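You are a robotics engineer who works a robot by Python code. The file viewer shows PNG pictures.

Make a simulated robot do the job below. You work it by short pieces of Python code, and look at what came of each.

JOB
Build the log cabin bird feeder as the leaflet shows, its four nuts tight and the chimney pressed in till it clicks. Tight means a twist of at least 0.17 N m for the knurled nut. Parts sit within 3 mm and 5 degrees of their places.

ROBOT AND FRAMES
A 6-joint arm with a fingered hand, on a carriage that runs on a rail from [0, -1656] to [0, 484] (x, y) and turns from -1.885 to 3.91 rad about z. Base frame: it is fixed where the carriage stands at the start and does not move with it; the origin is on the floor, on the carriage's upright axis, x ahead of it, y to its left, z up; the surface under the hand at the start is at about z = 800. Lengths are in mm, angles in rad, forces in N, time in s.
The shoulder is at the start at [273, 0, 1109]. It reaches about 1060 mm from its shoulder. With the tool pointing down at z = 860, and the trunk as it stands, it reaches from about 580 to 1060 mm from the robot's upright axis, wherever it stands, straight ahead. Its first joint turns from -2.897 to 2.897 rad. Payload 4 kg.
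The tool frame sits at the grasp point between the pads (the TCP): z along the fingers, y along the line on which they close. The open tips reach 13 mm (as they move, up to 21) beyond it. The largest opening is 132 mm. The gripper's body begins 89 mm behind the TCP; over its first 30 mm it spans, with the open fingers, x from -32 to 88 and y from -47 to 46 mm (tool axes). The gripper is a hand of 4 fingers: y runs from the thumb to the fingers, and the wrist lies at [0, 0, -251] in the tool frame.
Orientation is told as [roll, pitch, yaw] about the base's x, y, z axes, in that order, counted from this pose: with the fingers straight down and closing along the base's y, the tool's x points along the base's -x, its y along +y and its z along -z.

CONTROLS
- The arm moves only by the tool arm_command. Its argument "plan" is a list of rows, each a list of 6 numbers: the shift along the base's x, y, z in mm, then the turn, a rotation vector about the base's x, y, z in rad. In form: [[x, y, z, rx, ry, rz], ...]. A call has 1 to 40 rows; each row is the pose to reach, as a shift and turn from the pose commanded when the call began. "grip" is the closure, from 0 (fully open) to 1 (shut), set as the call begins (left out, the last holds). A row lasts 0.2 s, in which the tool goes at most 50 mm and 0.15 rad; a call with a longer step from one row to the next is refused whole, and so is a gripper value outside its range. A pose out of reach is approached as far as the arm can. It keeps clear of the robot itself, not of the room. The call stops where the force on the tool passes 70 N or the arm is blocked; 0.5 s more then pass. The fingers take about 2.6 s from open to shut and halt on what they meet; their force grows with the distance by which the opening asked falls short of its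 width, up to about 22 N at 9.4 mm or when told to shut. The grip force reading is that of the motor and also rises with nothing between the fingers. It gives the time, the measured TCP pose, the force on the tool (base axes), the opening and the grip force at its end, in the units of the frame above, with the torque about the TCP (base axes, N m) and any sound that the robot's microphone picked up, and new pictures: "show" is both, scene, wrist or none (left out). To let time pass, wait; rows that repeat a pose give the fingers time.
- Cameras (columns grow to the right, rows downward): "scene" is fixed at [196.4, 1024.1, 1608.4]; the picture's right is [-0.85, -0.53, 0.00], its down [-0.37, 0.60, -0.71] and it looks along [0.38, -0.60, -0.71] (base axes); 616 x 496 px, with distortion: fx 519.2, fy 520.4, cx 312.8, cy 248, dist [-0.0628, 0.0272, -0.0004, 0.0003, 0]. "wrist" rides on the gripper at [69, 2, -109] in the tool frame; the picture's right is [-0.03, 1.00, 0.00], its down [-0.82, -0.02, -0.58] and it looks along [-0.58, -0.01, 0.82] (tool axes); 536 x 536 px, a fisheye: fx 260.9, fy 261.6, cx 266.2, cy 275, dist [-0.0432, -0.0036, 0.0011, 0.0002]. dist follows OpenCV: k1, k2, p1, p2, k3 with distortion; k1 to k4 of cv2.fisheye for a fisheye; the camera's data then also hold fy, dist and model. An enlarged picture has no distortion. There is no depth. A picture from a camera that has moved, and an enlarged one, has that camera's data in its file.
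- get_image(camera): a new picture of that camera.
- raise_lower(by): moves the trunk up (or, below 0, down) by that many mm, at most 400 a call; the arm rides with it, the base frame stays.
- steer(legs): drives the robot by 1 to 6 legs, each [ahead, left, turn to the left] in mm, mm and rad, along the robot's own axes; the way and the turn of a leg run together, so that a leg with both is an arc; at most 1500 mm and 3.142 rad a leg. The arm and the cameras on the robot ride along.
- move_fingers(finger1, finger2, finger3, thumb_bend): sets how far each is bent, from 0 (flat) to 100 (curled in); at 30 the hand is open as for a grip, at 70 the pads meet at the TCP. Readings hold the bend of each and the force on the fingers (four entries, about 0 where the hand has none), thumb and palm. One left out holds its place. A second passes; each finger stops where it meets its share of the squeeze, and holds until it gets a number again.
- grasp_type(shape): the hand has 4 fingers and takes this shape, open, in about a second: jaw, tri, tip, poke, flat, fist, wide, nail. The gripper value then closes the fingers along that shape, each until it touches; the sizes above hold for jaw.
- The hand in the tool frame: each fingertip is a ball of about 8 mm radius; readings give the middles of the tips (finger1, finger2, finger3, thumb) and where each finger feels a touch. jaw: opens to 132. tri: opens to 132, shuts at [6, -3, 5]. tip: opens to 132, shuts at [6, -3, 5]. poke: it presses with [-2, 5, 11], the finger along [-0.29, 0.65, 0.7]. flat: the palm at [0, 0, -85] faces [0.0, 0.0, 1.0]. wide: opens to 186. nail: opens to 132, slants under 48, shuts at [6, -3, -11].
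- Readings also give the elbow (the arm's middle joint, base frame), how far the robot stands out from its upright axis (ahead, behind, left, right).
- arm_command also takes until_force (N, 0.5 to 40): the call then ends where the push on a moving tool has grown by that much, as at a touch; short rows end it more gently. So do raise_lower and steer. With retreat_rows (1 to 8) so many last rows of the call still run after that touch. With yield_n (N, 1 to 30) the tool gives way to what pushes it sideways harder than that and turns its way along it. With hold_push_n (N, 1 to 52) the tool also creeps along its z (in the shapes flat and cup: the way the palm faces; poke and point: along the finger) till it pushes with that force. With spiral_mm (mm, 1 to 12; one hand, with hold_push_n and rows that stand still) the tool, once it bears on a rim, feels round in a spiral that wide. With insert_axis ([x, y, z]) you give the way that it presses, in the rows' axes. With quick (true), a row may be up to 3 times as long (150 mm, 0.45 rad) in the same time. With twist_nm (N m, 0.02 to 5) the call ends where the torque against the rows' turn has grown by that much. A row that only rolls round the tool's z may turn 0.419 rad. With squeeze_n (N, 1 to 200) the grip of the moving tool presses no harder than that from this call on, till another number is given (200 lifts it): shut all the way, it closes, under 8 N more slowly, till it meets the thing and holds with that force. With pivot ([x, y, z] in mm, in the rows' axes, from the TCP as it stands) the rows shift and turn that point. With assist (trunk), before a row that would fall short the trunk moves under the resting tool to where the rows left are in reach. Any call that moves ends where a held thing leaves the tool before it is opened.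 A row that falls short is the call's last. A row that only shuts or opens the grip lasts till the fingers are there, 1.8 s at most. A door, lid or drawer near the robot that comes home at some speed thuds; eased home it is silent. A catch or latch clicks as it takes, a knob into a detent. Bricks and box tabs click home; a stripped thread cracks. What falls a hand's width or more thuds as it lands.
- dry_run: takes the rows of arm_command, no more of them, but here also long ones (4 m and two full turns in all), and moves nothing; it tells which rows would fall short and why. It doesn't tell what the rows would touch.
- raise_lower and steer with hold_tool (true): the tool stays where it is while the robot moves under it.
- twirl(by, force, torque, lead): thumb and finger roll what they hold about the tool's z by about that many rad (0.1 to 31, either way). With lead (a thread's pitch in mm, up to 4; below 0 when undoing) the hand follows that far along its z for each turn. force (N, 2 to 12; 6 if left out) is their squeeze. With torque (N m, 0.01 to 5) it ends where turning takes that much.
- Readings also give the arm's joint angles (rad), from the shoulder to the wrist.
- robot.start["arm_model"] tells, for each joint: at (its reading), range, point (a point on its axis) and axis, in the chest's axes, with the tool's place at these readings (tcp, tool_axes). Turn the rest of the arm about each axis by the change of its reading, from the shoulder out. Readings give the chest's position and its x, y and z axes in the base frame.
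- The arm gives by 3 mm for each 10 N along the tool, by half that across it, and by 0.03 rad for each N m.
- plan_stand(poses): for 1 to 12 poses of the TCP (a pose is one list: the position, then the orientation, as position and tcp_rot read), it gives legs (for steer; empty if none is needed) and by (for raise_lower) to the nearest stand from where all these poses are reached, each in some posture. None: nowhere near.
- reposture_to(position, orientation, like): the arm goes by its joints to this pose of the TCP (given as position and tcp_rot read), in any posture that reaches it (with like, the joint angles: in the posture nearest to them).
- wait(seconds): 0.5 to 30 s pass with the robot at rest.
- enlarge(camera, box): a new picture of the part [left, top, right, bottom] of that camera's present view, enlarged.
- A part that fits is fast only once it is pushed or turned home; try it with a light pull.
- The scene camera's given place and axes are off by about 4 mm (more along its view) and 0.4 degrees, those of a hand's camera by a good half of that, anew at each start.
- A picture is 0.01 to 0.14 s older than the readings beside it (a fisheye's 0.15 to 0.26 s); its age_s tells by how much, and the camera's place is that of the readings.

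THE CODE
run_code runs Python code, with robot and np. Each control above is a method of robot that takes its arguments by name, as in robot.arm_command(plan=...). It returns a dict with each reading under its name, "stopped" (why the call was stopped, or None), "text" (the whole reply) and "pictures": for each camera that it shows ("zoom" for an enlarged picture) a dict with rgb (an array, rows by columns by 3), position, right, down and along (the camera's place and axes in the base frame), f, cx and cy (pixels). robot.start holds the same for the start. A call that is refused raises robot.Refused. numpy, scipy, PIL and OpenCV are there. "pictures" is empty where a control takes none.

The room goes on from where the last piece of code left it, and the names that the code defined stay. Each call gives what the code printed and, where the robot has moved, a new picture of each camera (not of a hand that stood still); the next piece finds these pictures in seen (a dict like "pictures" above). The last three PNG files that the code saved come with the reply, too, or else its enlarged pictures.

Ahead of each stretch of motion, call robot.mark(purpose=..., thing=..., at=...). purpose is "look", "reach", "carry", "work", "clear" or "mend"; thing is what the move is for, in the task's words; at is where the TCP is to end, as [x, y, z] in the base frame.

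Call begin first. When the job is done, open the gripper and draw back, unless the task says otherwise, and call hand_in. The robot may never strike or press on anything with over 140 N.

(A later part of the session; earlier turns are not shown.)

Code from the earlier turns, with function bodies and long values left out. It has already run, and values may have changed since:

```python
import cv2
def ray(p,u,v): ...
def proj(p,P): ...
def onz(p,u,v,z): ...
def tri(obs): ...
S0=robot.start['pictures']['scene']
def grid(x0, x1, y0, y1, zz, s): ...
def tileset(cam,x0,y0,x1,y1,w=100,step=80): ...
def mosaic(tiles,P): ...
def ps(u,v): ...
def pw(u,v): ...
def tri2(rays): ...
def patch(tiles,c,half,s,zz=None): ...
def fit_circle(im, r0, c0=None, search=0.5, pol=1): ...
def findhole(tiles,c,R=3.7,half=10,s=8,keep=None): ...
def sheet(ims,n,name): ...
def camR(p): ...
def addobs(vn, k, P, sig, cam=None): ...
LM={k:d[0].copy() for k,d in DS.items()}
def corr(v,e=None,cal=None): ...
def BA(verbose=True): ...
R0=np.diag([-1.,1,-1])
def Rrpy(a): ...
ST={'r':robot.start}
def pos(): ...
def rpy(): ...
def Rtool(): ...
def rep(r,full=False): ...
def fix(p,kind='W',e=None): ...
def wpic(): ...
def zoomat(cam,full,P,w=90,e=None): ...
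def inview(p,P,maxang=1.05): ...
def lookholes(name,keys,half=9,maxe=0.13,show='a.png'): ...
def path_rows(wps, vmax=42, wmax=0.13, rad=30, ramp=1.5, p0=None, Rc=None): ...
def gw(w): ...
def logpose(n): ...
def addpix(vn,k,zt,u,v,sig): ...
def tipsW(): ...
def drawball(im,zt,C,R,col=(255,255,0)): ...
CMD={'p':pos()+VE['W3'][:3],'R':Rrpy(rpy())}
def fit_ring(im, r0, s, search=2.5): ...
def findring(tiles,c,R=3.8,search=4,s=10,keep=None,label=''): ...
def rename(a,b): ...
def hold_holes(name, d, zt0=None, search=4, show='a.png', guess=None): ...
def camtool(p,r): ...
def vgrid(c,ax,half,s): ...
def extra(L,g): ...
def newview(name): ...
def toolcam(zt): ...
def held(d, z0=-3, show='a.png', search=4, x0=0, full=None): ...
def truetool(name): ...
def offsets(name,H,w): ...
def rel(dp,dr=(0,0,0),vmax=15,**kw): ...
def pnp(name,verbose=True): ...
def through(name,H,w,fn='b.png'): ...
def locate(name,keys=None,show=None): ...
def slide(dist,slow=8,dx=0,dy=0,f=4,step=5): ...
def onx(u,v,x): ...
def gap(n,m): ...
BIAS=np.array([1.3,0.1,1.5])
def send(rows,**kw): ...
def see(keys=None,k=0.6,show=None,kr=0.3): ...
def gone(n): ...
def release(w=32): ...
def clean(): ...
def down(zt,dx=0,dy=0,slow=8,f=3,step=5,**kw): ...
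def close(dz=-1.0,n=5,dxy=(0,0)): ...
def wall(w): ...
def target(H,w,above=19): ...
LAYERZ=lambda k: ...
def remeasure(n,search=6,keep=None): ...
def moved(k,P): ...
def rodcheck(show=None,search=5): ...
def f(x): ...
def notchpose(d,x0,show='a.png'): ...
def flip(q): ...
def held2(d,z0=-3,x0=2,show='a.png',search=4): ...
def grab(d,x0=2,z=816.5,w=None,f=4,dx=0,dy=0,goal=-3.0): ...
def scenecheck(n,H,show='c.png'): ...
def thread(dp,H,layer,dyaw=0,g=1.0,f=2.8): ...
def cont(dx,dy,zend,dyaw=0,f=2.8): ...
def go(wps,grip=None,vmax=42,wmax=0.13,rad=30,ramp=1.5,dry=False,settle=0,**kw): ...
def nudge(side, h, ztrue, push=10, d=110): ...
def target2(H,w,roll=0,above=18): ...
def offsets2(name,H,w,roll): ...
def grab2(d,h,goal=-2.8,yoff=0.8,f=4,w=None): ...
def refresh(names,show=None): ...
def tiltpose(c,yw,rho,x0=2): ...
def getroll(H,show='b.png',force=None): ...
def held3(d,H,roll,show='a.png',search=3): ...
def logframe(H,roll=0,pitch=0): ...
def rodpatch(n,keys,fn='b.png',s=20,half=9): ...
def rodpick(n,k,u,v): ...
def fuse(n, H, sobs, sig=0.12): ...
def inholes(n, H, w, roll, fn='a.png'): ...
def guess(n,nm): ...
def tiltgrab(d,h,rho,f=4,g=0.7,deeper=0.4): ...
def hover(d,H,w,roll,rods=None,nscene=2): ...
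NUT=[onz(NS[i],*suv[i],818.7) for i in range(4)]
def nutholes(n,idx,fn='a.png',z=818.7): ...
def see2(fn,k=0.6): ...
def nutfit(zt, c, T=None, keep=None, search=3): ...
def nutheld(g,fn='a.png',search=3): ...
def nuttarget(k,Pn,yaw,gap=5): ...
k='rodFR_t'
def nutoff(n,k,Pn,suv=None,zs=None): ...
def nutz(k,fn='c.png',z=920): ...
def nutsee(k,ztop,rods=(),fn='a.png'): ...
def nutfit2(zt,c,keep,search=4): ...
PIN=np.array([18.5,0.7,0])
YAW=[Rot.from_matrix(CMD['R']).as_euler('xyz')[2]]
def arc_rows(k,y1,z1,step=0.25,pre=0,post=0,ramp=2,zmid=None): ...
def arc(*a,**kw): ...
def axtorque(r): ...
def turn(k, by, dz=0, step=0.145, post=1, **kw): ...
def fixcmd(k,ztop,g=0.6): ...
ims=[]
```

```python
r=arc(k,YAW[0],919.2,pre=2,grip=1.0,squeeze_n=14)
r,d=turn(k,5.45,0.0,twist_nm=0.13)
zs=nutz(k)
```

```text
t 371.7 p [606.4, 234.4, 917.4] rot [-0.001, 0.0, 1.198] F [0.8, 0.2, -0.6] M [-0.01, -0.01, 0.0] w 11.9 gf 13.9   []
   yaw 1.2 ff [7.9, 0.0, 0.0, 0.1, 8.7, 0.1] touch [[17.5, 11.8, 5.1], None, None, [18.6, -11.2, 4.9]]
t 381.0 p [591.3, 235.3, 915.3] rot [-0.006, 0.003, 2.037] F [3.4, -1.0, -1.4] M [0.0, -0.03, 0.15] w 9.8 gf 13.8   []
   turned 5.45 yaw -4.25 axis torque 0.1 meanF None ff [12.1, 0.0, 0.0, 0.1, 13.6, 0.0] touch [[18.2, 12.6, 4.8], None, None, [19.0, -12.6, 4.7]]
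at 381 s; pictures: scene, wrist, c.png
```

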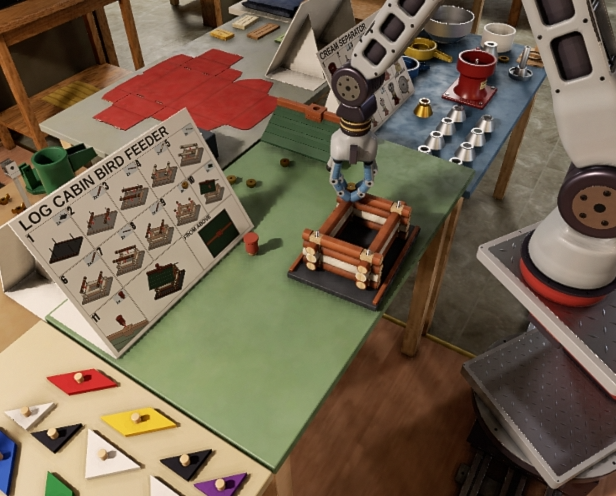

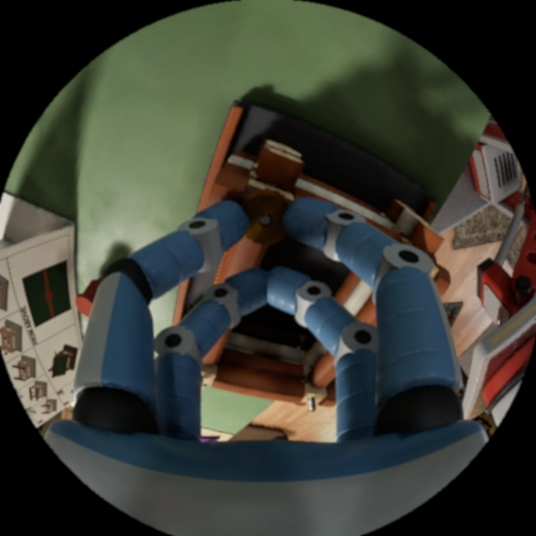

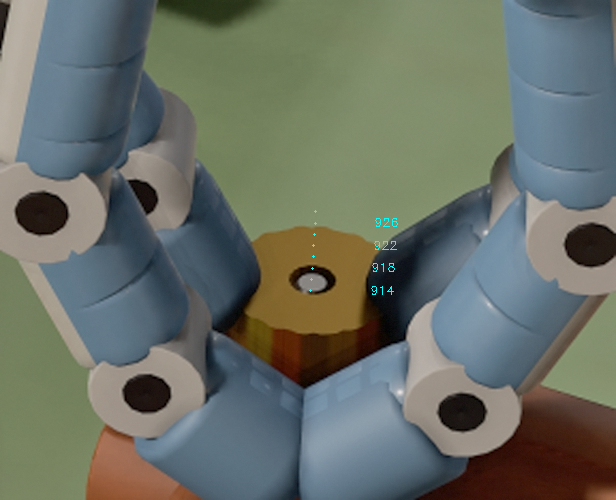

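```python
r=robot.get_image(camera='wrist');print([x for x in r if x not in('pictures',)]);print(r['text'])
r=robot.wait(seconds=0.5);print(r['text']);print(axtorque(r))
```

```text
['stopped', 'text', 'taken']
taken
time: 381.5
position: [591.3, 235.4, 915.3]
tcp_rot: [-0.006, 0.003, 2.037]
wrist_force: [2.7, -1.2, -0.2]
mean force: [2.74, -1.04, 0.21]
moment: [-0.02, 0.02, 0.13]
grip_width: 9.8
grip_force: 14.1
shape: tip
bend: [66.0, 72.0, 72.0, 65.0]
finger forces: [12.1, 0.0, 0.0, 0.0, 13.6, 0.1]
fingertips: [[18.2, 16.0, 5.2], [-18.0, 3.4, 4.5], [-17.2, -3.1, 4.4], [18.7, -15.3, 4.9]]
touch: [[18.2, 11.8, 4.8], -, -, [18.3, -11.5, 5.4]]
joint angles: [1.009, 0.454, 0.0, 2.161, -0.002, 0.522, 2.684]
elbow: [363.0, 236.5, 1474.6]
trunk travel left (down, up): [-425.0, 203.0]
robot x, y, heading: [-5.2, 2.5, 1.015]
stands out: [676.0, 1672.0, 487.0, 1104.0]
chest position: [144.0, 231.0, 1108.8]
chest axes: [[0.5269, 0.8499, 0.0], [-0.8499, 0.5269, 0.0001], [0.0001, 0.0, 1.0]]
0.09185564658151828
at 382 s; pictures: scene, wrist
```

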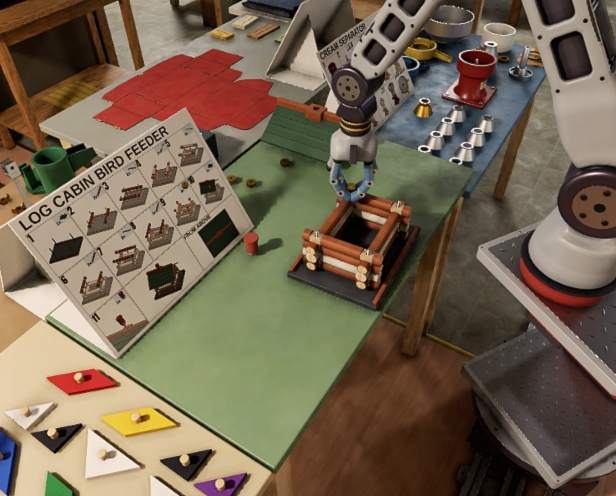

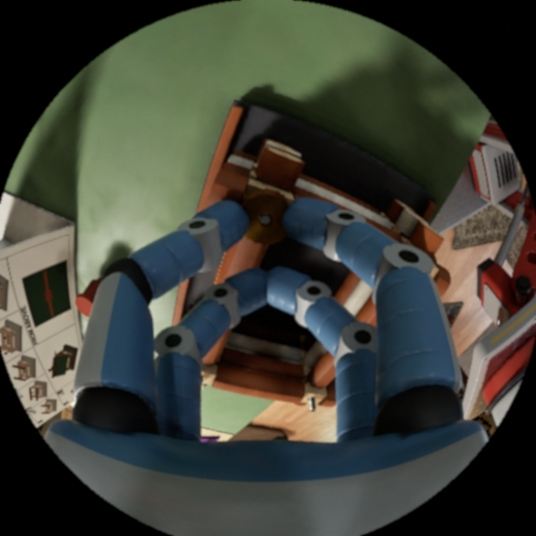

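```python
r,d=turn(k,0.28,0.0,step=0.05,post=3,twist_nm=0.14)
print(r['text'])
```

```text
t 383.6 p [595.2, 236.6, 917.0] rot [-0.002, -0.002, 1.758] F [3.3, -1.1, -0.2] M [0.02, 0.01, 0.14] w 9.7 gf 14.3   []
   turned 0.28 yaw -4.53 axis torque 0.1 meanF [2.51, -2.11, 0.16] ff [12.8, 0.1, 0.0, 0.1, 14.0, 0.0] touch [[18.0, 12.7, 5.1], None, None, [17.4, -11.8, 4.9]]
time: 383.6
position: [595.2, 236.6, 917.0]
tcp_rot: [-0.002, -0.002, 1.758]
wrist_force: [3.3, -1.1, -0.2]
mean force: [2.51, -2.11, 0.16]
moment: [0.02, 0.01, 0.14]
grip_width: 9.7
grip_force: 14.3
shape: tip
bend: [66.0, 72.0, 72.0, 65.0]
finger forces: [12.8, 0.1, 0.0, 0.1, 14.0, 0.0]
fingertips: [[18.2, 16.0, 5.2], [-18.0, 3.4, 4.5], [-17.2, -3.1, 4.4], [18.7, -15.3, 4.9]]
touch: [[18.0, 12.7, 5.1], -, -, [17.4, -11.8, 4.9]]
joint angles: [1.005, 0.461, 0.0, 2.143, 0.003, 0.534, 2.962]
elbow: [367.5, 232.7, 1472.2]
joints allow a turn about the tool's z of: [0.0, -5.934]
trunk travel left (down, up): [-425.0, 203.0]
robot x, y, heading: [-5.2, 2.5, 1.015]
stands out: [676.0, 1672.0, 487.0, 1104.0]
chest position: [144.0, 230.9, 1108.9]
chest axes: [[0.5269, 0.8499, 0.0], [-0.8499, 0.5269, 0.0001], [0.0001, -0.0001, 1.0]]
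at 384 s; pictures: scene, wrist
```

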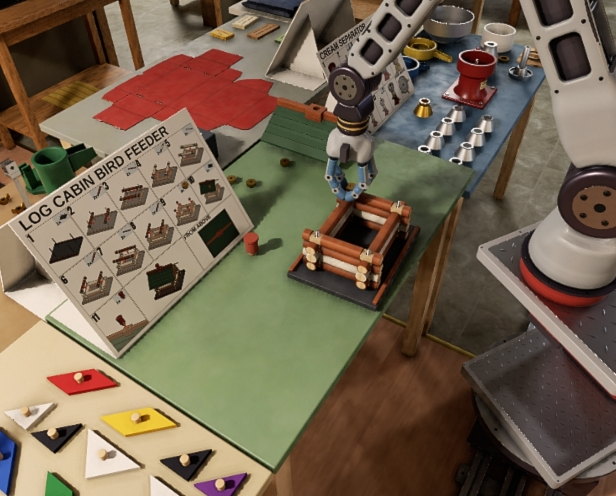

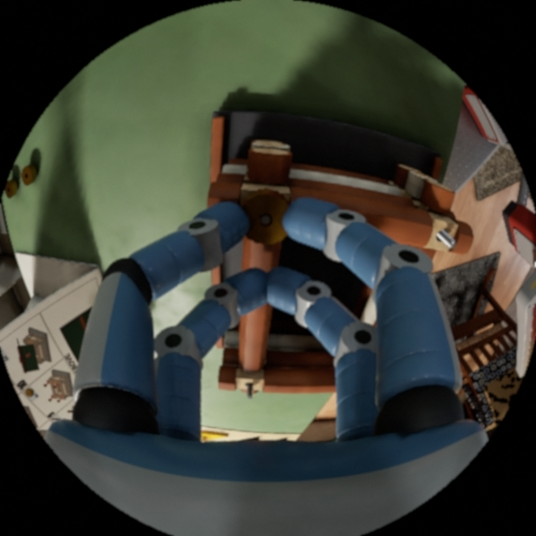

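```python
r=arc(k,-1.2,919.0,step=0.3,pre=2,post=3,zmid=922,ramp=3,grip=gw(34),quick=True)
fixcmd(k,915.9);rodcheck();zs=nutz(k)
```

```text
t 388.8 p [604.5, 199.9, 918.1] rot [-0.004, 0.002, -1.2] F [0.6, -0.4, -0.7] M [0.02, 0.01, -0.01] w 33.9 gf 0.1   []
   yaw -1.2 ff [0.0, 0.1, 0.0, 0.0, 0.1, 0.1] touch None
fuse 0 [ 0.4026 -0.844   0.6735  0.0003 -0.     -0.0002  0.    ] sd [0.68 0.82 0.75] max res 0.9
fuse 1 [-1.2554 -0.8797  0.4627  0.0003  0.0001 -0.0002  0.    ] sd [0.2  0.32 0.71] max res 2.3
true-cmd [-2.36 -0.89 -0.29] nut axis in tool [18.47  3.24  2.81]
rods {'NL': ([-0.2, 0.2], 0.95), 'FL': ([-0.1, 0.1], 0.98), 'NR': ([-0.1, 0.2], 0.96), 'FR': ([0.8, -2.8], 0.33)}
at 389 s; pictures: scene, wrist, a.png, c.png
```

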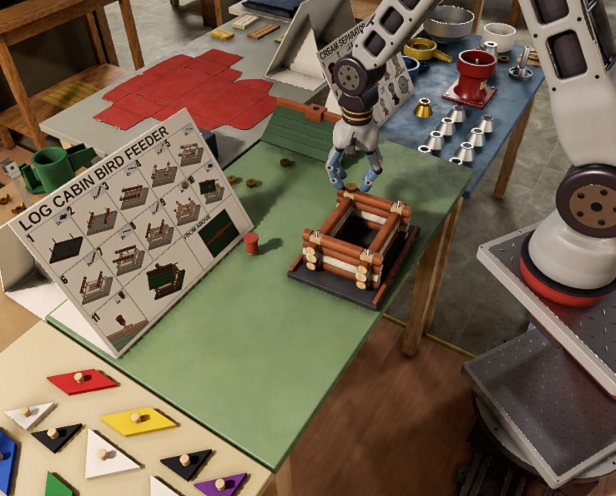

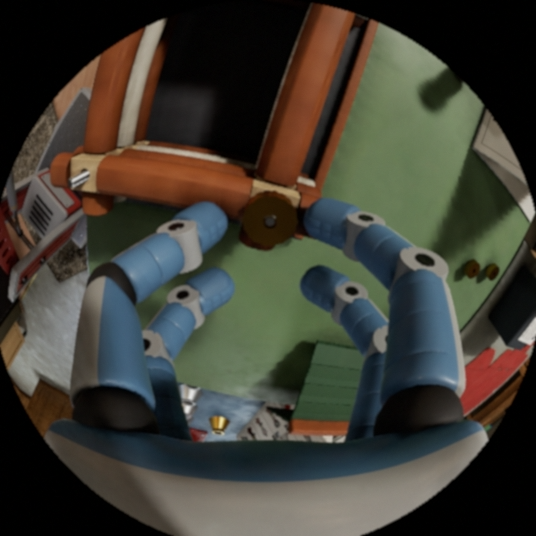

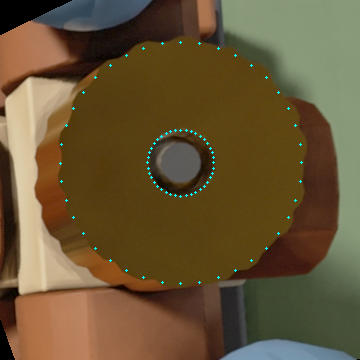

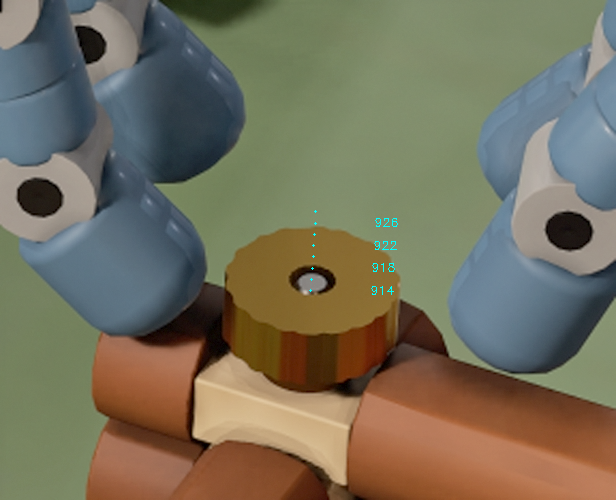

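```python
r=arc(k,YAW[0],918.5,pre=3,grip=1.0,squeeze_n=15)
print(axtorque(r),r.get('mean force'))
r,d=turn(k,3.2,0.0,step=0.095,post=3,twist_nm=0.22)
print(r['text'])
```

```text
t 390.1 p [605.0, 201.8, 915.4] rot [-0.004, 0.002, -1.2] F [-0.1, -0.6, -0.1] M [-0.01, -0.02, 0.01] w 15.7 gf 0.2   []
   yaw -1.2 ff [0.1, 0.1, 0.0, 0.1, 0.1, 0.1] touch None
0.004619654814260131 None
t 400.2 p [584.5, 228.3, 922.7] rot [-0.003, 0.007, 2.554] F [-0.9, -2.5, 1.1] M [-0.06, -0.03, 0.16] w 9.2 gf 15.0 STOP stopped in row 28: the torque grew by the amount asked; the commanded pose is now the measured one []
   turned 2.529 yaw -3.729 axis torque 0.207 meanF None ff [12.0, 0.0, 0.0, 0.0, 11.0, 0.0] touch [[13.8, 11.8, 11.7], None, None, [21.1, -11.7, 12.5]]
time: 400.2
position: [584.5, 228.3, 922.7]
tcp_rot: [-0.003, 0.007, 2.554]
wrist_force: [-0.9, -2.5, 1.1]
moment: [-0.06, -0.03, 0.16]
grip_width: 9.2
grip_force: 15.0
shape: tip
bend: [67.0, 72.0, 71.0, 66.0]
finger forces: [12.0, 0.0, 0.0, 0.0, 11.0, 0.0]
fingertips: [[17.7, 12.9, 2.8], [-18.2, 3.8, 5.7], [-18.2, -5.5, 3.6], [17.8, -11.0, 3.9]]
touch: [[13.8, 11.8, 11.7], -, -, [21.1, -11.7, 12.5]]
joint angles: [1.023, 0.433, 0.0, 2.18, -0.005, 0.524, 2.157]
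elbow: [357.6, 231.7, 1478.2]
joints allow a turn about the tool's z of: [0.873, -5.061]
trunk travel left (down, up): [-425.0, 203.0]
robot x, y, heading: [-5.2, 2.5, 1.015]
stands out: [676.0, 1672.0, 487.0, 1104.0]
chest position: [143.8, 231.1, 1108.8]
chest axes: [[0.5268, 0.85, 0.0001], [-0.85, 0.5268, 0.0], [-0.0001, -0.0001, 1.0]]
stopped in row 28: the torque grew by the amount asked; the commanded pose is now the measured one
at 400 s; pictures: scene, wrist
```

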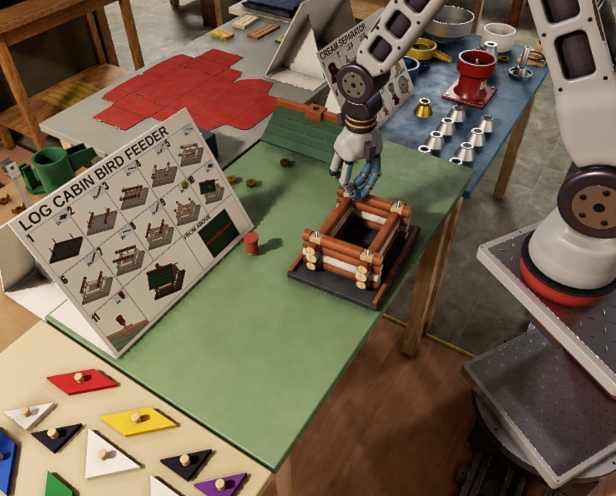

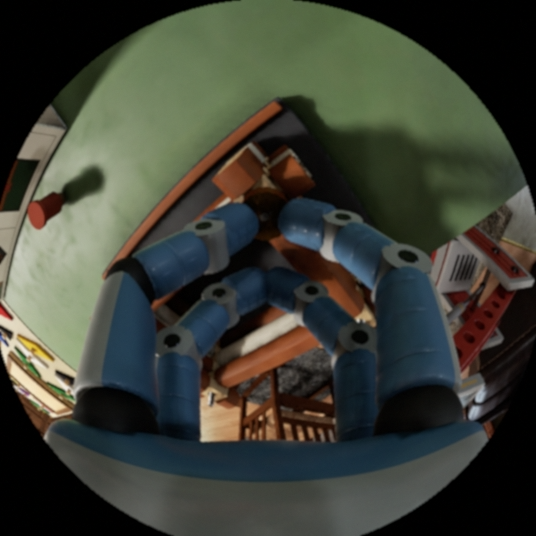

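```python
def torq(n=3):
    T=[]
    for i in range(n):
        r=robot.wait(seconds=0.5);ST['r']=r;T.append(axtorque(r));print(r['moment'],r['mean force'],round(T[-1],3),r['finger forces'],r['position'])
    print('mean',np.mean(T));return np.mean(T)
torq(3);rodcheck();zs=nutz(k)
```

```text
[-0.02, 0.03, 0.12] [-1.75, -1.81, 1.59] 0.166 [12.1, 0.0, 0.0, 0.0, 10.8, 0.1] [584.6, 228.3, 922.7]
[-0.02, 0.05, 0.11] [-2.18, -1.36, 1.62] 0.154 [12.2, 0.0, 0.1, 0.1, 10.9, 0.0] [584.6, 228.3, 922.7]
[-0.06, 0.01, 0.11] [-1.76, -1.51, 2.13] 0.152 [12.1, 0.1, 0.0, 0.0, 10.8, 0.0] [584.6, 228.3, 922.7]
mean 0.15730299514116972
rods {'NL': ([-0.2, 0.2], 0.95), 'FL': ([-0.1, 0.1], 0.98), 'NR': ([-0.1, 0.1], 0.95), 'FR': ([-2.2, 5.0], 0.28)}
at 402 s; pictures: scene, wrist, c.png
```

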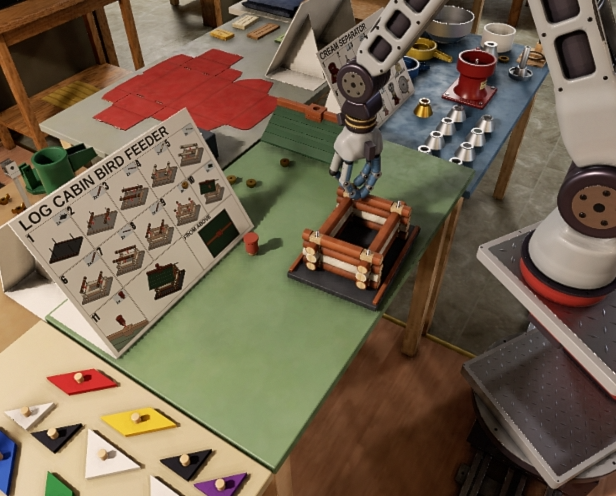

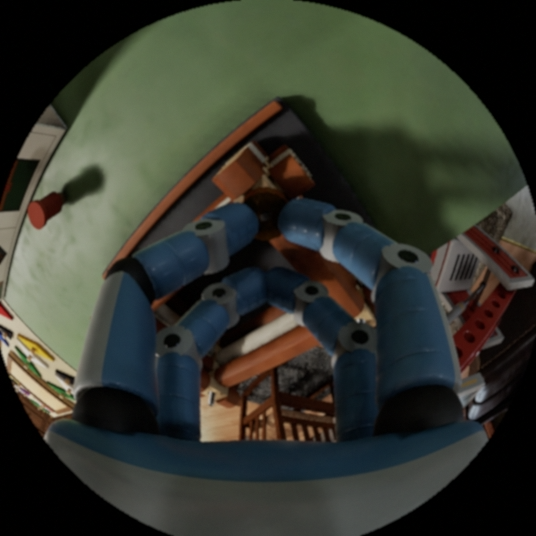

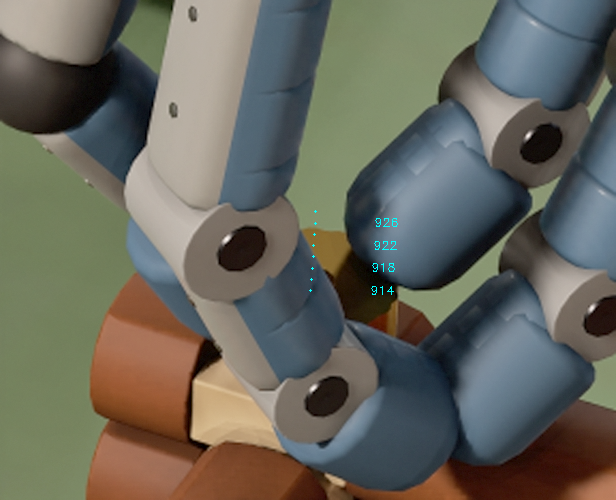

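```python
CMD['p']=pos()+BIAS
r=arc(k,0.65,917.6,step=0.3,pre=2,post=3,zmid=923,ramp=3,grip=gw(34),quick=True)
fixcmd(k,915.7);zs=nutz(k)
```

```text
t 406.4 p [614.4, 229.2, 914.3] rot [-0.001, 0.007, 0.649] F [0.2, 0.0, 0.0] M [0.01, 0.0, 0.02] w 35.1 gf 0.0   []
   yaw 0.65 ff [0.1, 0.0, 0.1, 0.0, 0.0, 0.1] touch None
fuse 0 [ 0.2606 -0.7714 -0.0575  0.0005  0.0004  0.0001  0.    ] sd [0.66 0.79 0.64] max res 1.0
fuse 1 [ 0.1657 -0.5779 -0.0591  0.0006  0.0004  0.0001  0.    ] sd [0.26 0.22 0.6 ] max res 1.1
true-cmd [ 0.17  0.44 -1.74] nut axis in tool [18.9   0.43  0.29]
at 406 s; pictures: scene, wrist, a.png, c.png
```

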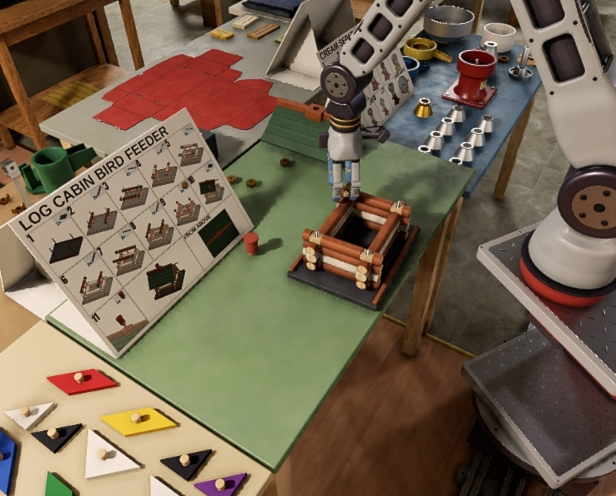

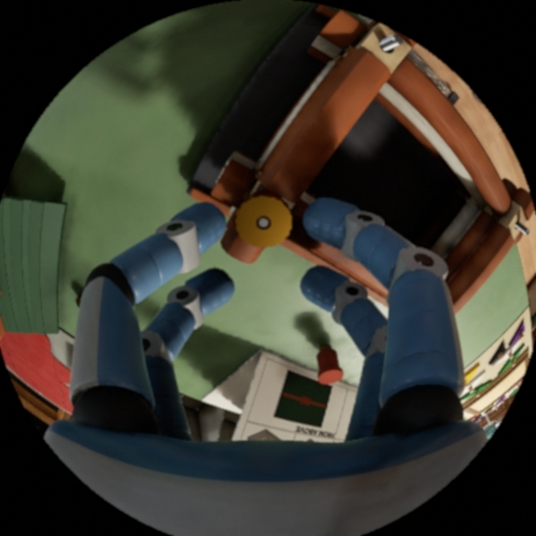

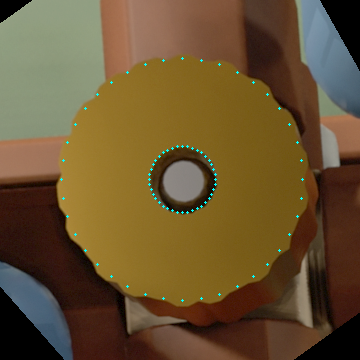

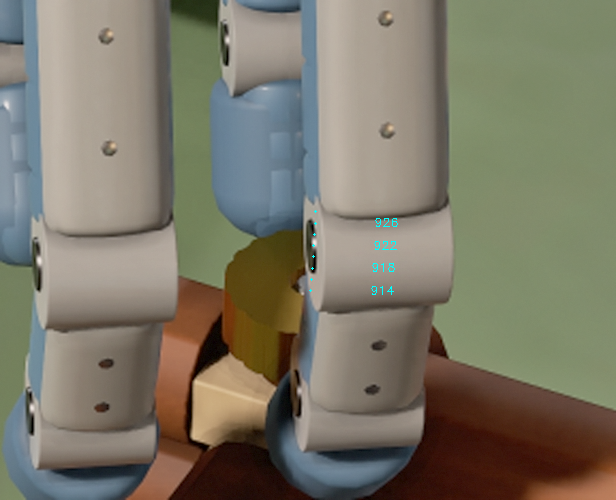

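```python
r=send([[0]*6],grip=1.0,squeeze_n=18);print(r['finger forces'],r['touch'],axtorque(r))
r,d=turn(k,0.22,0.0,step=0.05,post=3)
torq(1)
```

```text
t 407.8 p [614.4, 229.3, 914.3] rot [-0.003, 0.006, 0.648] F [-1.1, 0.2, 0.1] M [-0.03, -0.01, -0.04] w 17.3 gf 1.1   []
[0.5, 0.0, 0.0, 0.0, 0.1, 0.0] [[18.8, 11.7, 5.3], None, None, None] -0.03974096214405762
t 410.1 p [616.3, 226.6, 914.8] rot [-0.001, 0.002, 0.428] F [-1.5, 1.4, 0.1] M [0.03, -0.01, 0.01] w 14.7 gf 18.0   []
   turned 0.22 yaw 0.43 axis torque 0.03 meanF [-0.27, 1.05, -0.13] ff [14.9, 0.1, 0.1, 0.0, 13.9, 0.1] touch [[18.9, 11.9, 4.3], None, None, [17.4, -13.3, 3.5]]
[0.05, -0.05, 0.03] [-0.22, 1.34, -0.11] 0.054 [15.1, 0.0, 0.1, 0.0, 14.0, 0.0] [616.3, 226.6, 914.8]
mean 0.05449230929897246
at 411 s; pictures: scene, wrist
```

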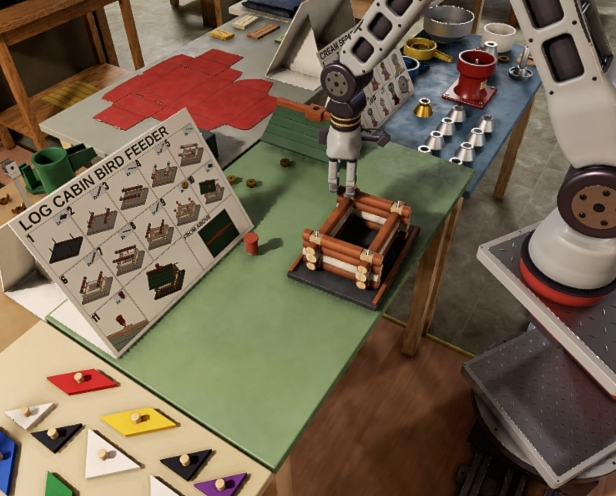

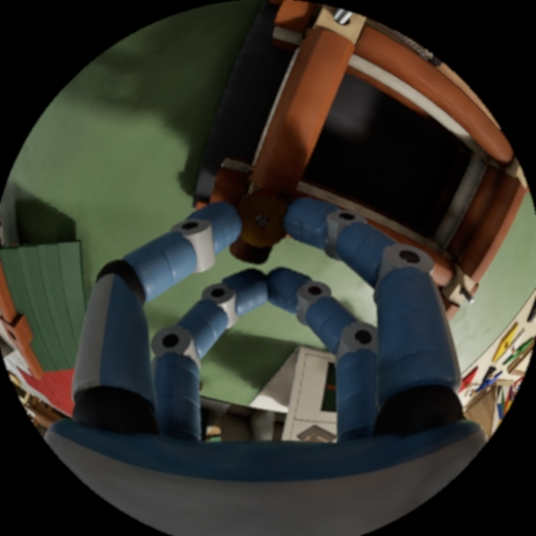

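```python
r,d=turn(k,0.2,0.0,step=0.05,post=3)
torq(1);print(r['fingertips'])
```

```text
t 412.3 p [616.9, 223.1, 915.6] rot [-0.003, 0.004, 0.232] F [-0.7, 0.9, -0.8] M [0.05, -0.08, 0.19] w 14.2 gf 17.9   []
   turned 0.2 yaw 0.23 axis torque 0.206 meanF [-0.45, 0.81, -0.3] ff [15.2, 0.1, 0.0, 0.1, 14.8, 0.1] touch [[17.8, 10.2, 3.8], None, None, [19.0, -12.8, 4.1]]
[0.0, -0.05, 0.12] [-0.34, 0.17, -0.19] 0.124 [15.1, 0.0, 0.0, 0.0, 15.1, 0.0] [616.8, 223.2, 915.6]
mean 0.1243026708695528
[[17.9, 15.8, 4.3], [-18.3, 4.9, 3.7], [-17.9, -5.5, 4.3], [18.3, -17.3, 3.8]]
at 413 s; pictures: scene, wrist
```

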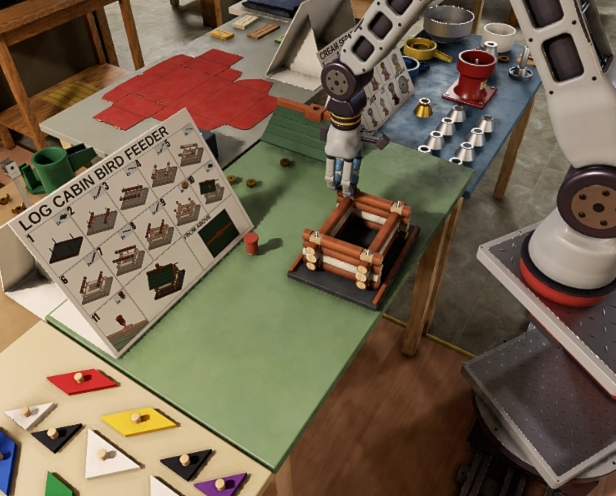

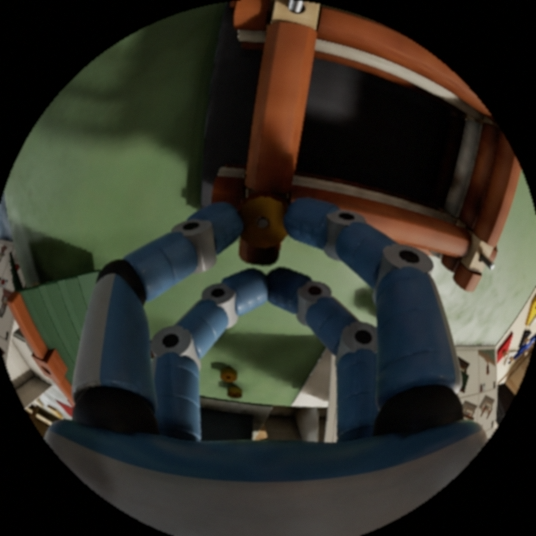

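```python
zA=zoomat('wrist',wpic(),np.r_[LM[k][:2],915.7],w=90)
r,d=turn(k,0.2,0.0,step=0.05,post=2)
torq(2);print(r['fingertips'])
zB=zoomat('wrist',wpic(),np.r_[LM[k][:2],915.7],w=90)
ims=[(255*(patch([z],np.r_[LM[k][:2],915.7],18,14)/255.)**0.55).astype(np.uint8) for z in (zA,zB)];sheet(ims,2,'a.png')
```

```text
t 414.8 p [617.0, 219.6, 915.2] rot [-0.003, 0.007, 0.029] F [-0.9, 3.0, -0.1] M [0.03, 0.03, 0.16] w 14.1 gf 18.1   []
   turned 0.2 yaw 0.03 axis torque 0.212 meanF [-1.17, 2.83, 0.11] ff [18.6, 0.0, 0.1, 0.0, 15.4, 0.0] touch [[16.9, 11.4, 4.9], None, None, [17.6, -12.0, 4.1]]
[0.01, 0.0, 0.16] [-0.98, 2.8, -0.11] 0.212 [18.6, 0.1, 0.1, 0.1, 15.4, 0.0] [617.0, 219.6, 915.2]
[0.04, -0.01, 0.22] [-1.07, 2.83, 0.02] 0.272 [18.6, 0.1, 0.1, 0.1, 15.4, 0.0] [617.0, 219.6, 915.2]
mean 0.2419441324898522
[[18.2, 15.5, 5.0], [-18.3, 4.9, 3.7], [-17.9, -5.5, 4.3], [16.5, -16.8, 4.4]]
at 416 s; pictures: scene, wrist, a.png
```

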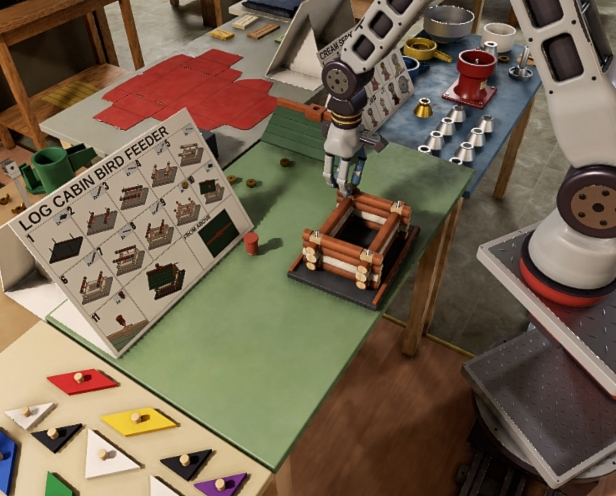

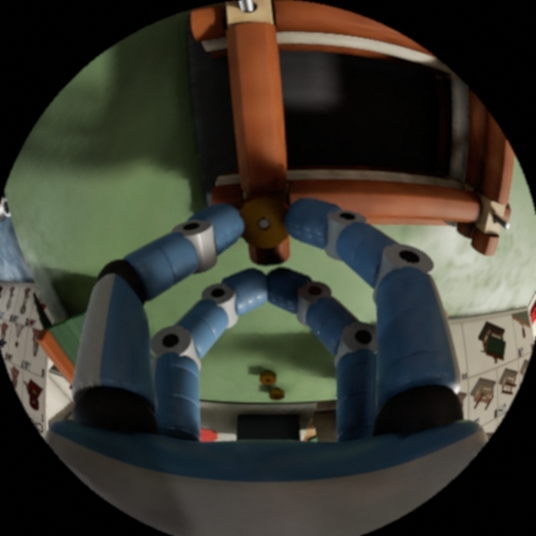

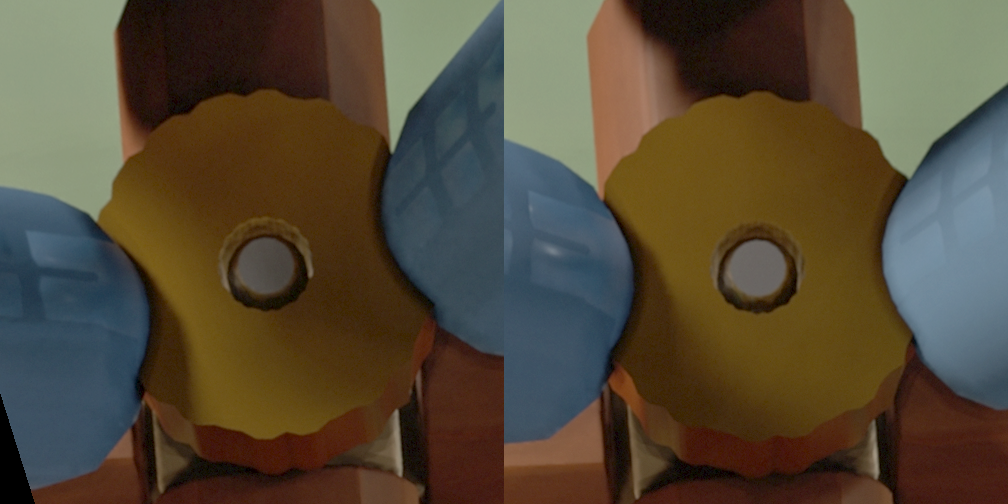

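```python
r,d=turn(k,0.12,0.0,step=0.05,post=2)
torq(2);print(r['fingertips'])
zC=zoomat('wrist',wpic(),np.r_[LM[k][:2],915.7],w=90)
def knurl(z,c,N=None):
    im=patch([z],c,18,14).astype(np.float32);g=(im[...,0]-im[...,2])/(im.sum(-1)+20)+(im[...,1]-im[...,2])/(im.sum(-1)+20)
    return (255*(im/255.)**0.55).astype(np.uint8)
sheet([knurl(z,np.r_[LM[k][:2],915.7]) for z in (zA,zB,zC)],3,'a.png');rodcheck()
```

```text
t 417.5 p [613.5, 217.5, 915.3] rot [-0.003, 0.008, -0.092] F [-6.1, 1.8, -0.6] M [0.0, 0.05, 0.02] w 14.1 gf 18.1   []
   turned 0.12 yaw -0.09 axis torque 0.037 meanF [-5.9, 1.67, 0.19] ff [16.1, 0.0, 0.0, 0.0, 13.8, 0.0] touch [[17.5, 11.4, 4.4], None, None, [16.8, -11.6, 3.7]]
[0.01, 0.01, 0.0] [-7.52, 1.53, 0.29] 0.01 [16.1, 0.1, 0.1, 0.0, 13.6, 0.1] [613.5, 217.4, 915.3]
[0.03, 0.0, 0.04] [-7.27, 1.74, -0.08] 0.055 [16.2, 0.0, 0.1, 0.0, 13.7, 0.0] [613.5, 217.4, 915.3]
mean 0.03229076433893696
[[18.2, 15.5, 5.0], [-18.3, 4.9, 3.7], [-17.9, -5.5, 4.3], [19.8, -17.2, 4.3]]
rods {'NL': ([-0.2, 0.2], 0.95), 'FL': ([-0.1, 0.1], 0.98), 'NR': ([-0.1, 0.2], 0.96), 'FR': ([0.8, -3.1], 0.37)}
at 419 s; pictures: scene, wrist, a.png
```

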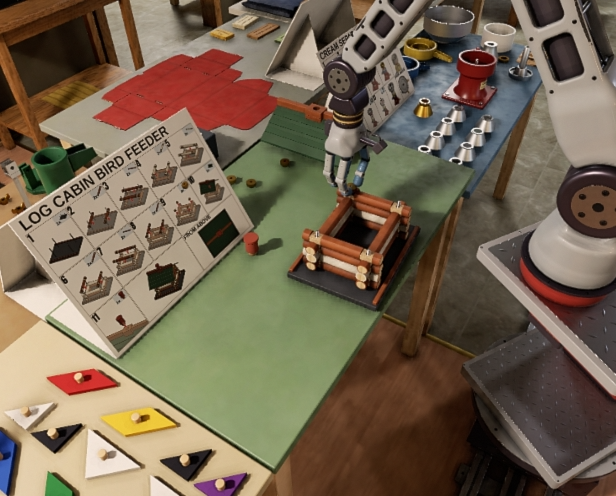

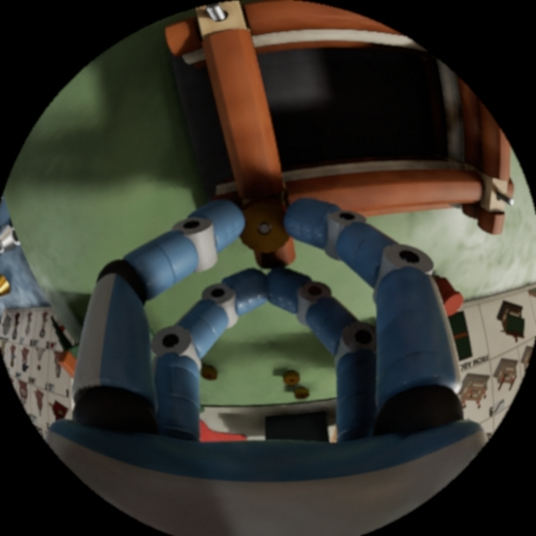

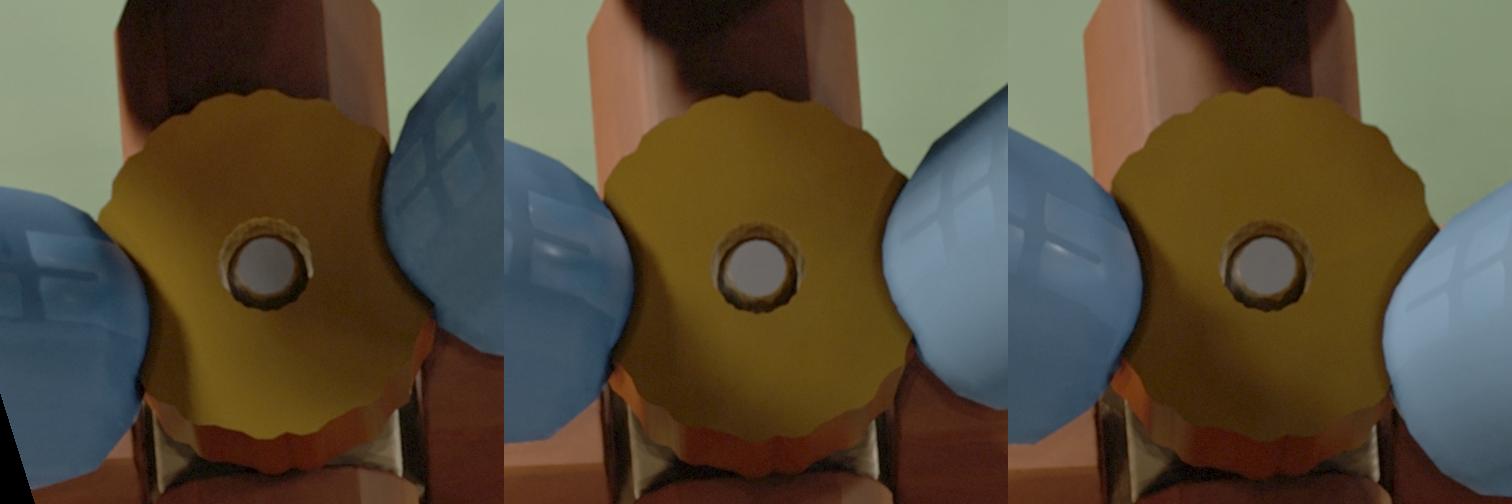

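```python
print(r['text'])
r=arc(k,0.7,917.3,step=0.25,pre=2,post=3,ramp=2,grip=gw(32),quick=True)
fixcmd(k,915.6)
zD=zoomat('wrist',wpic(),np.r_[LM[k][:2],915.7],w=90)
```

```text
time: 417.5
position: [613.5, 217.5, 915.3]
tcp_rot: [-0.003, 0.008, -0.092]
wrist_force: [-6.1, 1.8, -0.6]
mean force: [-5.9, 1.67, 0.19]
moment: [0.0, 0.05, 0.02]
grip_width: 14.1
grip_force: 18.1
shape: tip
bend: [65.0, 72.0, 71.0, 63.0]
finger forces: [16.1, 0.0, 0.0, 0.0, 13.8, 0.0]
fingertips: [[18.2, 15.5, 5.0], [-18.3, 4.9, 3.7], [-17.9, -5.5, 4.3], [19.8, -17.2, 4.3]]
touch: [[17.5, 11.4, 4.4], -, -, [16.8, -11.6, 3.7]]
joint angles: [1.047, 0.499, 0.0, 2.075, -0.003, 0.576, -1.506]
elbow: [381.5, 224.0, 1462.6]
joints allow a turn about the tool's z of: [4.538, -1.396]
trunk travel left (down, up): [-425.0, 203.0]
robot x, y, heading: [-5.2, 2.5, 1.015]
stands out: [676.0, 1672.0, 487.0, 1104.0]
chest position: [143.7, 231.1, 1108.9]
chest axes: [[0.5268, 0.85, 0.0], [-0.85, 0.5268, -0.0002], [-0.0002, 0.0001, 1.0]]
t 422.3 p [614.1, 230.9, 915.3] rot [-0.004, 0.009, 0.701] F [-0.4, 0.7, 0.4] M [0.02, -0.03, 0.01] w 32.4 gf 0.1   []
   yaw 0.7 ff [0.1, 0.1, 0.0, 0.0, 0.1, 0.1] touch None
fuse 0 [ 0.6428 -0.302   0.2885 -0.0004 -0.0002  0.0007  0.    ] sd [0.74 0.66 0.66] max res 1.1
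fuse 1 [ 0.3166 -0.6408  0.1168 -0.0005 -0.0002  0.0007  0.    ] sd [0.26 0.23 0.62] max res 1.1
true-cmd [-0.2   0.39 -0.96] nut axis in tool [18.59  0.26  0.89]
at 422 s; pictures: scene, wrist, a.png
```

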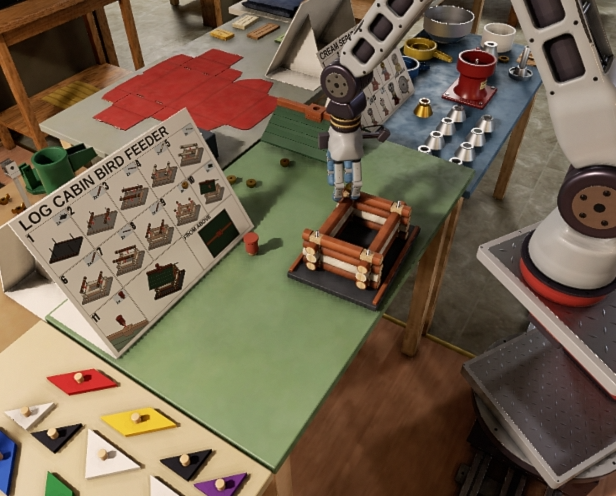

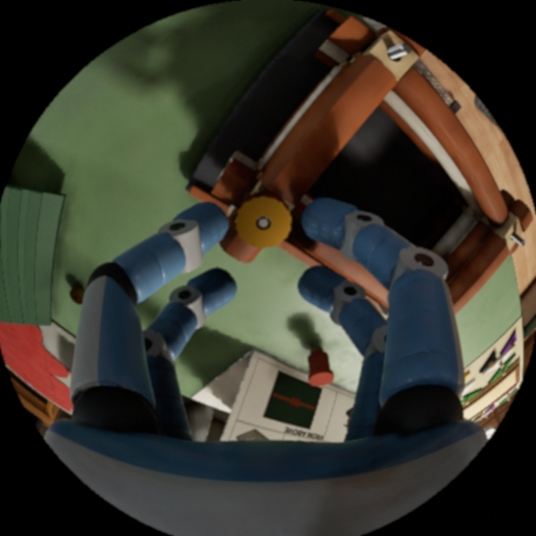

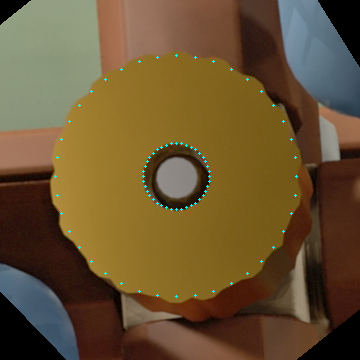

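```python
r=send([[0]*6]*8,grip=1.0,squeeze_n=200);print(r['finger forces'],r['touch'],axtorque(r),r.get('mean force'))
if min(r['finger forces'][0],r['finger forces'][4])>12:
    r,d=turn(k,1.2,0.0,step=0.06,post=2,twist_nm=0.26)
    torq(2);print(r['fingertips'])
```

```text
t 424.7 p [614.0, 230.6, 914.9] rot [-0.004, 0.009, 0.702] F [-0.5, -1.6, 0.8] M [0.03, -0.01, 0.1] w 13.9 gf 21.7   []
[19.2, 0.1, 0.0, 0.0, 20.0, 0.1] [[16.7, 11.8, 3.9], None, None, [19.1, -13.3, 4.4]] 0.09020162981995902 [-0.01, -0.68, 0.19]
t 428.4 p [617.5, 217.8, 914.5] rot [-0.002, 0.009, -0.031] F [0.2, 1.2, -0.3] M [-0.01, 0.01, 0.32] w 13.8 gf 22.1 STOP stopped in row 14: the torque grew by the amount asked; the commanded pose is now the measured one []
   turned 0.731 yaw -0.031 axis torque 0.342 meanF None ff [24.6, 0.0, 0.1, 0.0, 23.7, 0.0] touch [[17.0, 12.3, 3.2], None, None, [17.3, -12.6, 3.5]]
[0.02, -0.02, 0.33] [0.15, 1.13, 0.2] 0.351 [24.7, 0.0, 0.1, 0.0, 23.8, 0.0] [617.5, 217.8, 914.5]
[0.0, 0.02, 0.32] [0.21, 1.36, -0.3] 0.345 [24.8, 0.1, 0.0, 0.1, 23.7, 0.0] [617.5, 217.8, 914.5]
mean 0.3482226535353765
[[18.1, 16.4, 3.2], [-17.9, 5.1, 3.5], [-18.1, -3.9, 4.0], [16.3, -17.4, 3.4]]
at 429 s; pictures: scene, wrist
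```

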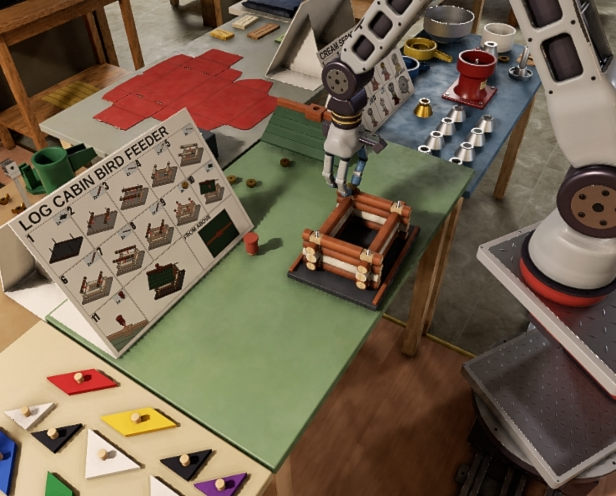

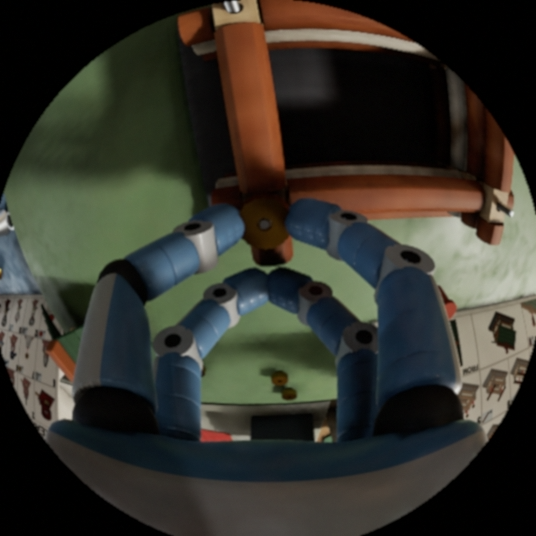

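```python
print('sound' in r['text'], 'crack' in r['text'])
CMD['p']=pos()+BIAS
robot.mark(purpose="clear",thing="knurled nut on the far right rod",at=[619,218,960])
release(34)
def pickpos(i,yaw,z): 
    P=np.r_[NUT[i][:2],0]-Rrpy([0,0,yaw])@R0@PIN;P[2]=z;return P
i=0;yw=0.1;Pk=pickpos(i,yw,818.8)
robot.mark(purpose="reach",thing="second knurled nut",at=Pk.tolist())
go([(np.r_[CMD['p'][:2],950],None),(np.r_[Pk[:2]+[-25,0],900],yw),(Pk+[0,0,40],yw),(Pk+[0,0,18],yw)],settle=3,rad=30)
Pn=nutheld([18.5,0.7,18.3],search=4)
```

```text
False False
t 431.1 p [617.4, 217.6, 914.5] rot [-0.004, 0.01, -0.04] F [-0.4, 0.4, -0.5] M [0.01, 0.03, 0.03] w 33.3 gf 0.1   []
t 434.2 p [945.3, 239.4, 834.9] rot [-0.002, 0.01, 0.086] F [0.0, 0.2, 0.6] M [0.0, 0.03, 0.0] w 33.3 gf 0.2   []
nut top in tool [17.1  0.1 18.3] 0.74
at 434 s; pictures: scene, wrist, a.png
```

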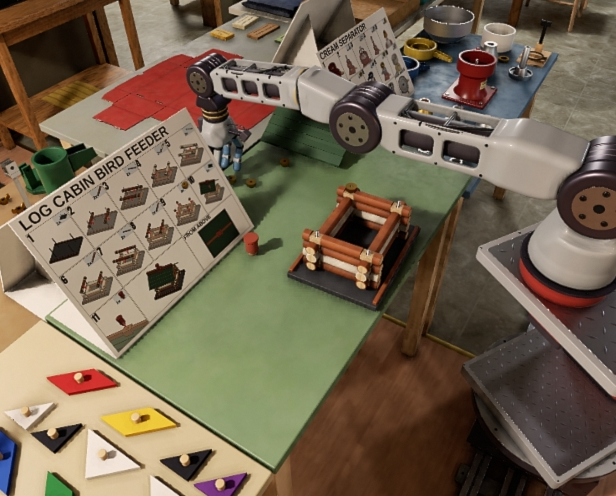

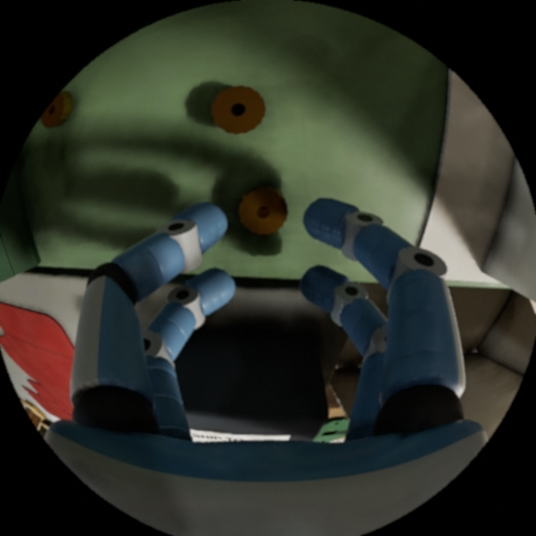

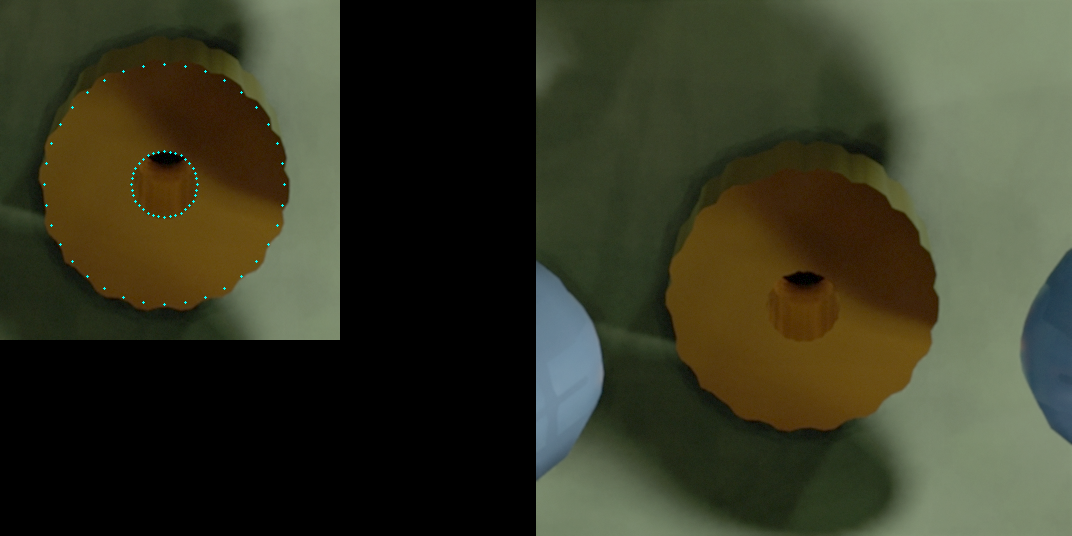

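```python
CMD['p']=pos()+BIAS;CMD['R']=Rrpy(rpy())
def downto(Pn,yw,z=818.8):
    Rw=CMD['R']@R0;N=CMD['p']+Rw@Pn;N=N+(N-(CMD['p']+Rw@np.array([69,2,-109.])))*((818.7-N[2])/(N[2]-CMD['p'][2]-109))
    P=N-Rrpy([0,0,yw])@R0@PIN;P[2]=z;print('nut at',np.round(N,1),'shift',np.round(P-CMD['p'],1))
    return go([(P,yw)],vmax=8,settle=3)
downto(Pn,0.09)
Pn=nutheld([18.5,0.7,pos()[2]+1.5-818.7])
```

```text
nut at [929.2 238.1 818.7] shift [  1.1  -0.5 -17.6]
t 435.7 p [947.5, 238.5, 818.0] rot [-0.006, -0.002, 0.095] F [-0.5, -0.6, 0.3] M [0.03, 0.01, -0.03] w 33.3 gf 0.1   []
nut top in tool [17.8  0.9  0.8] 0.72
at 436 s; pictures: scene, wrist, a.png
```

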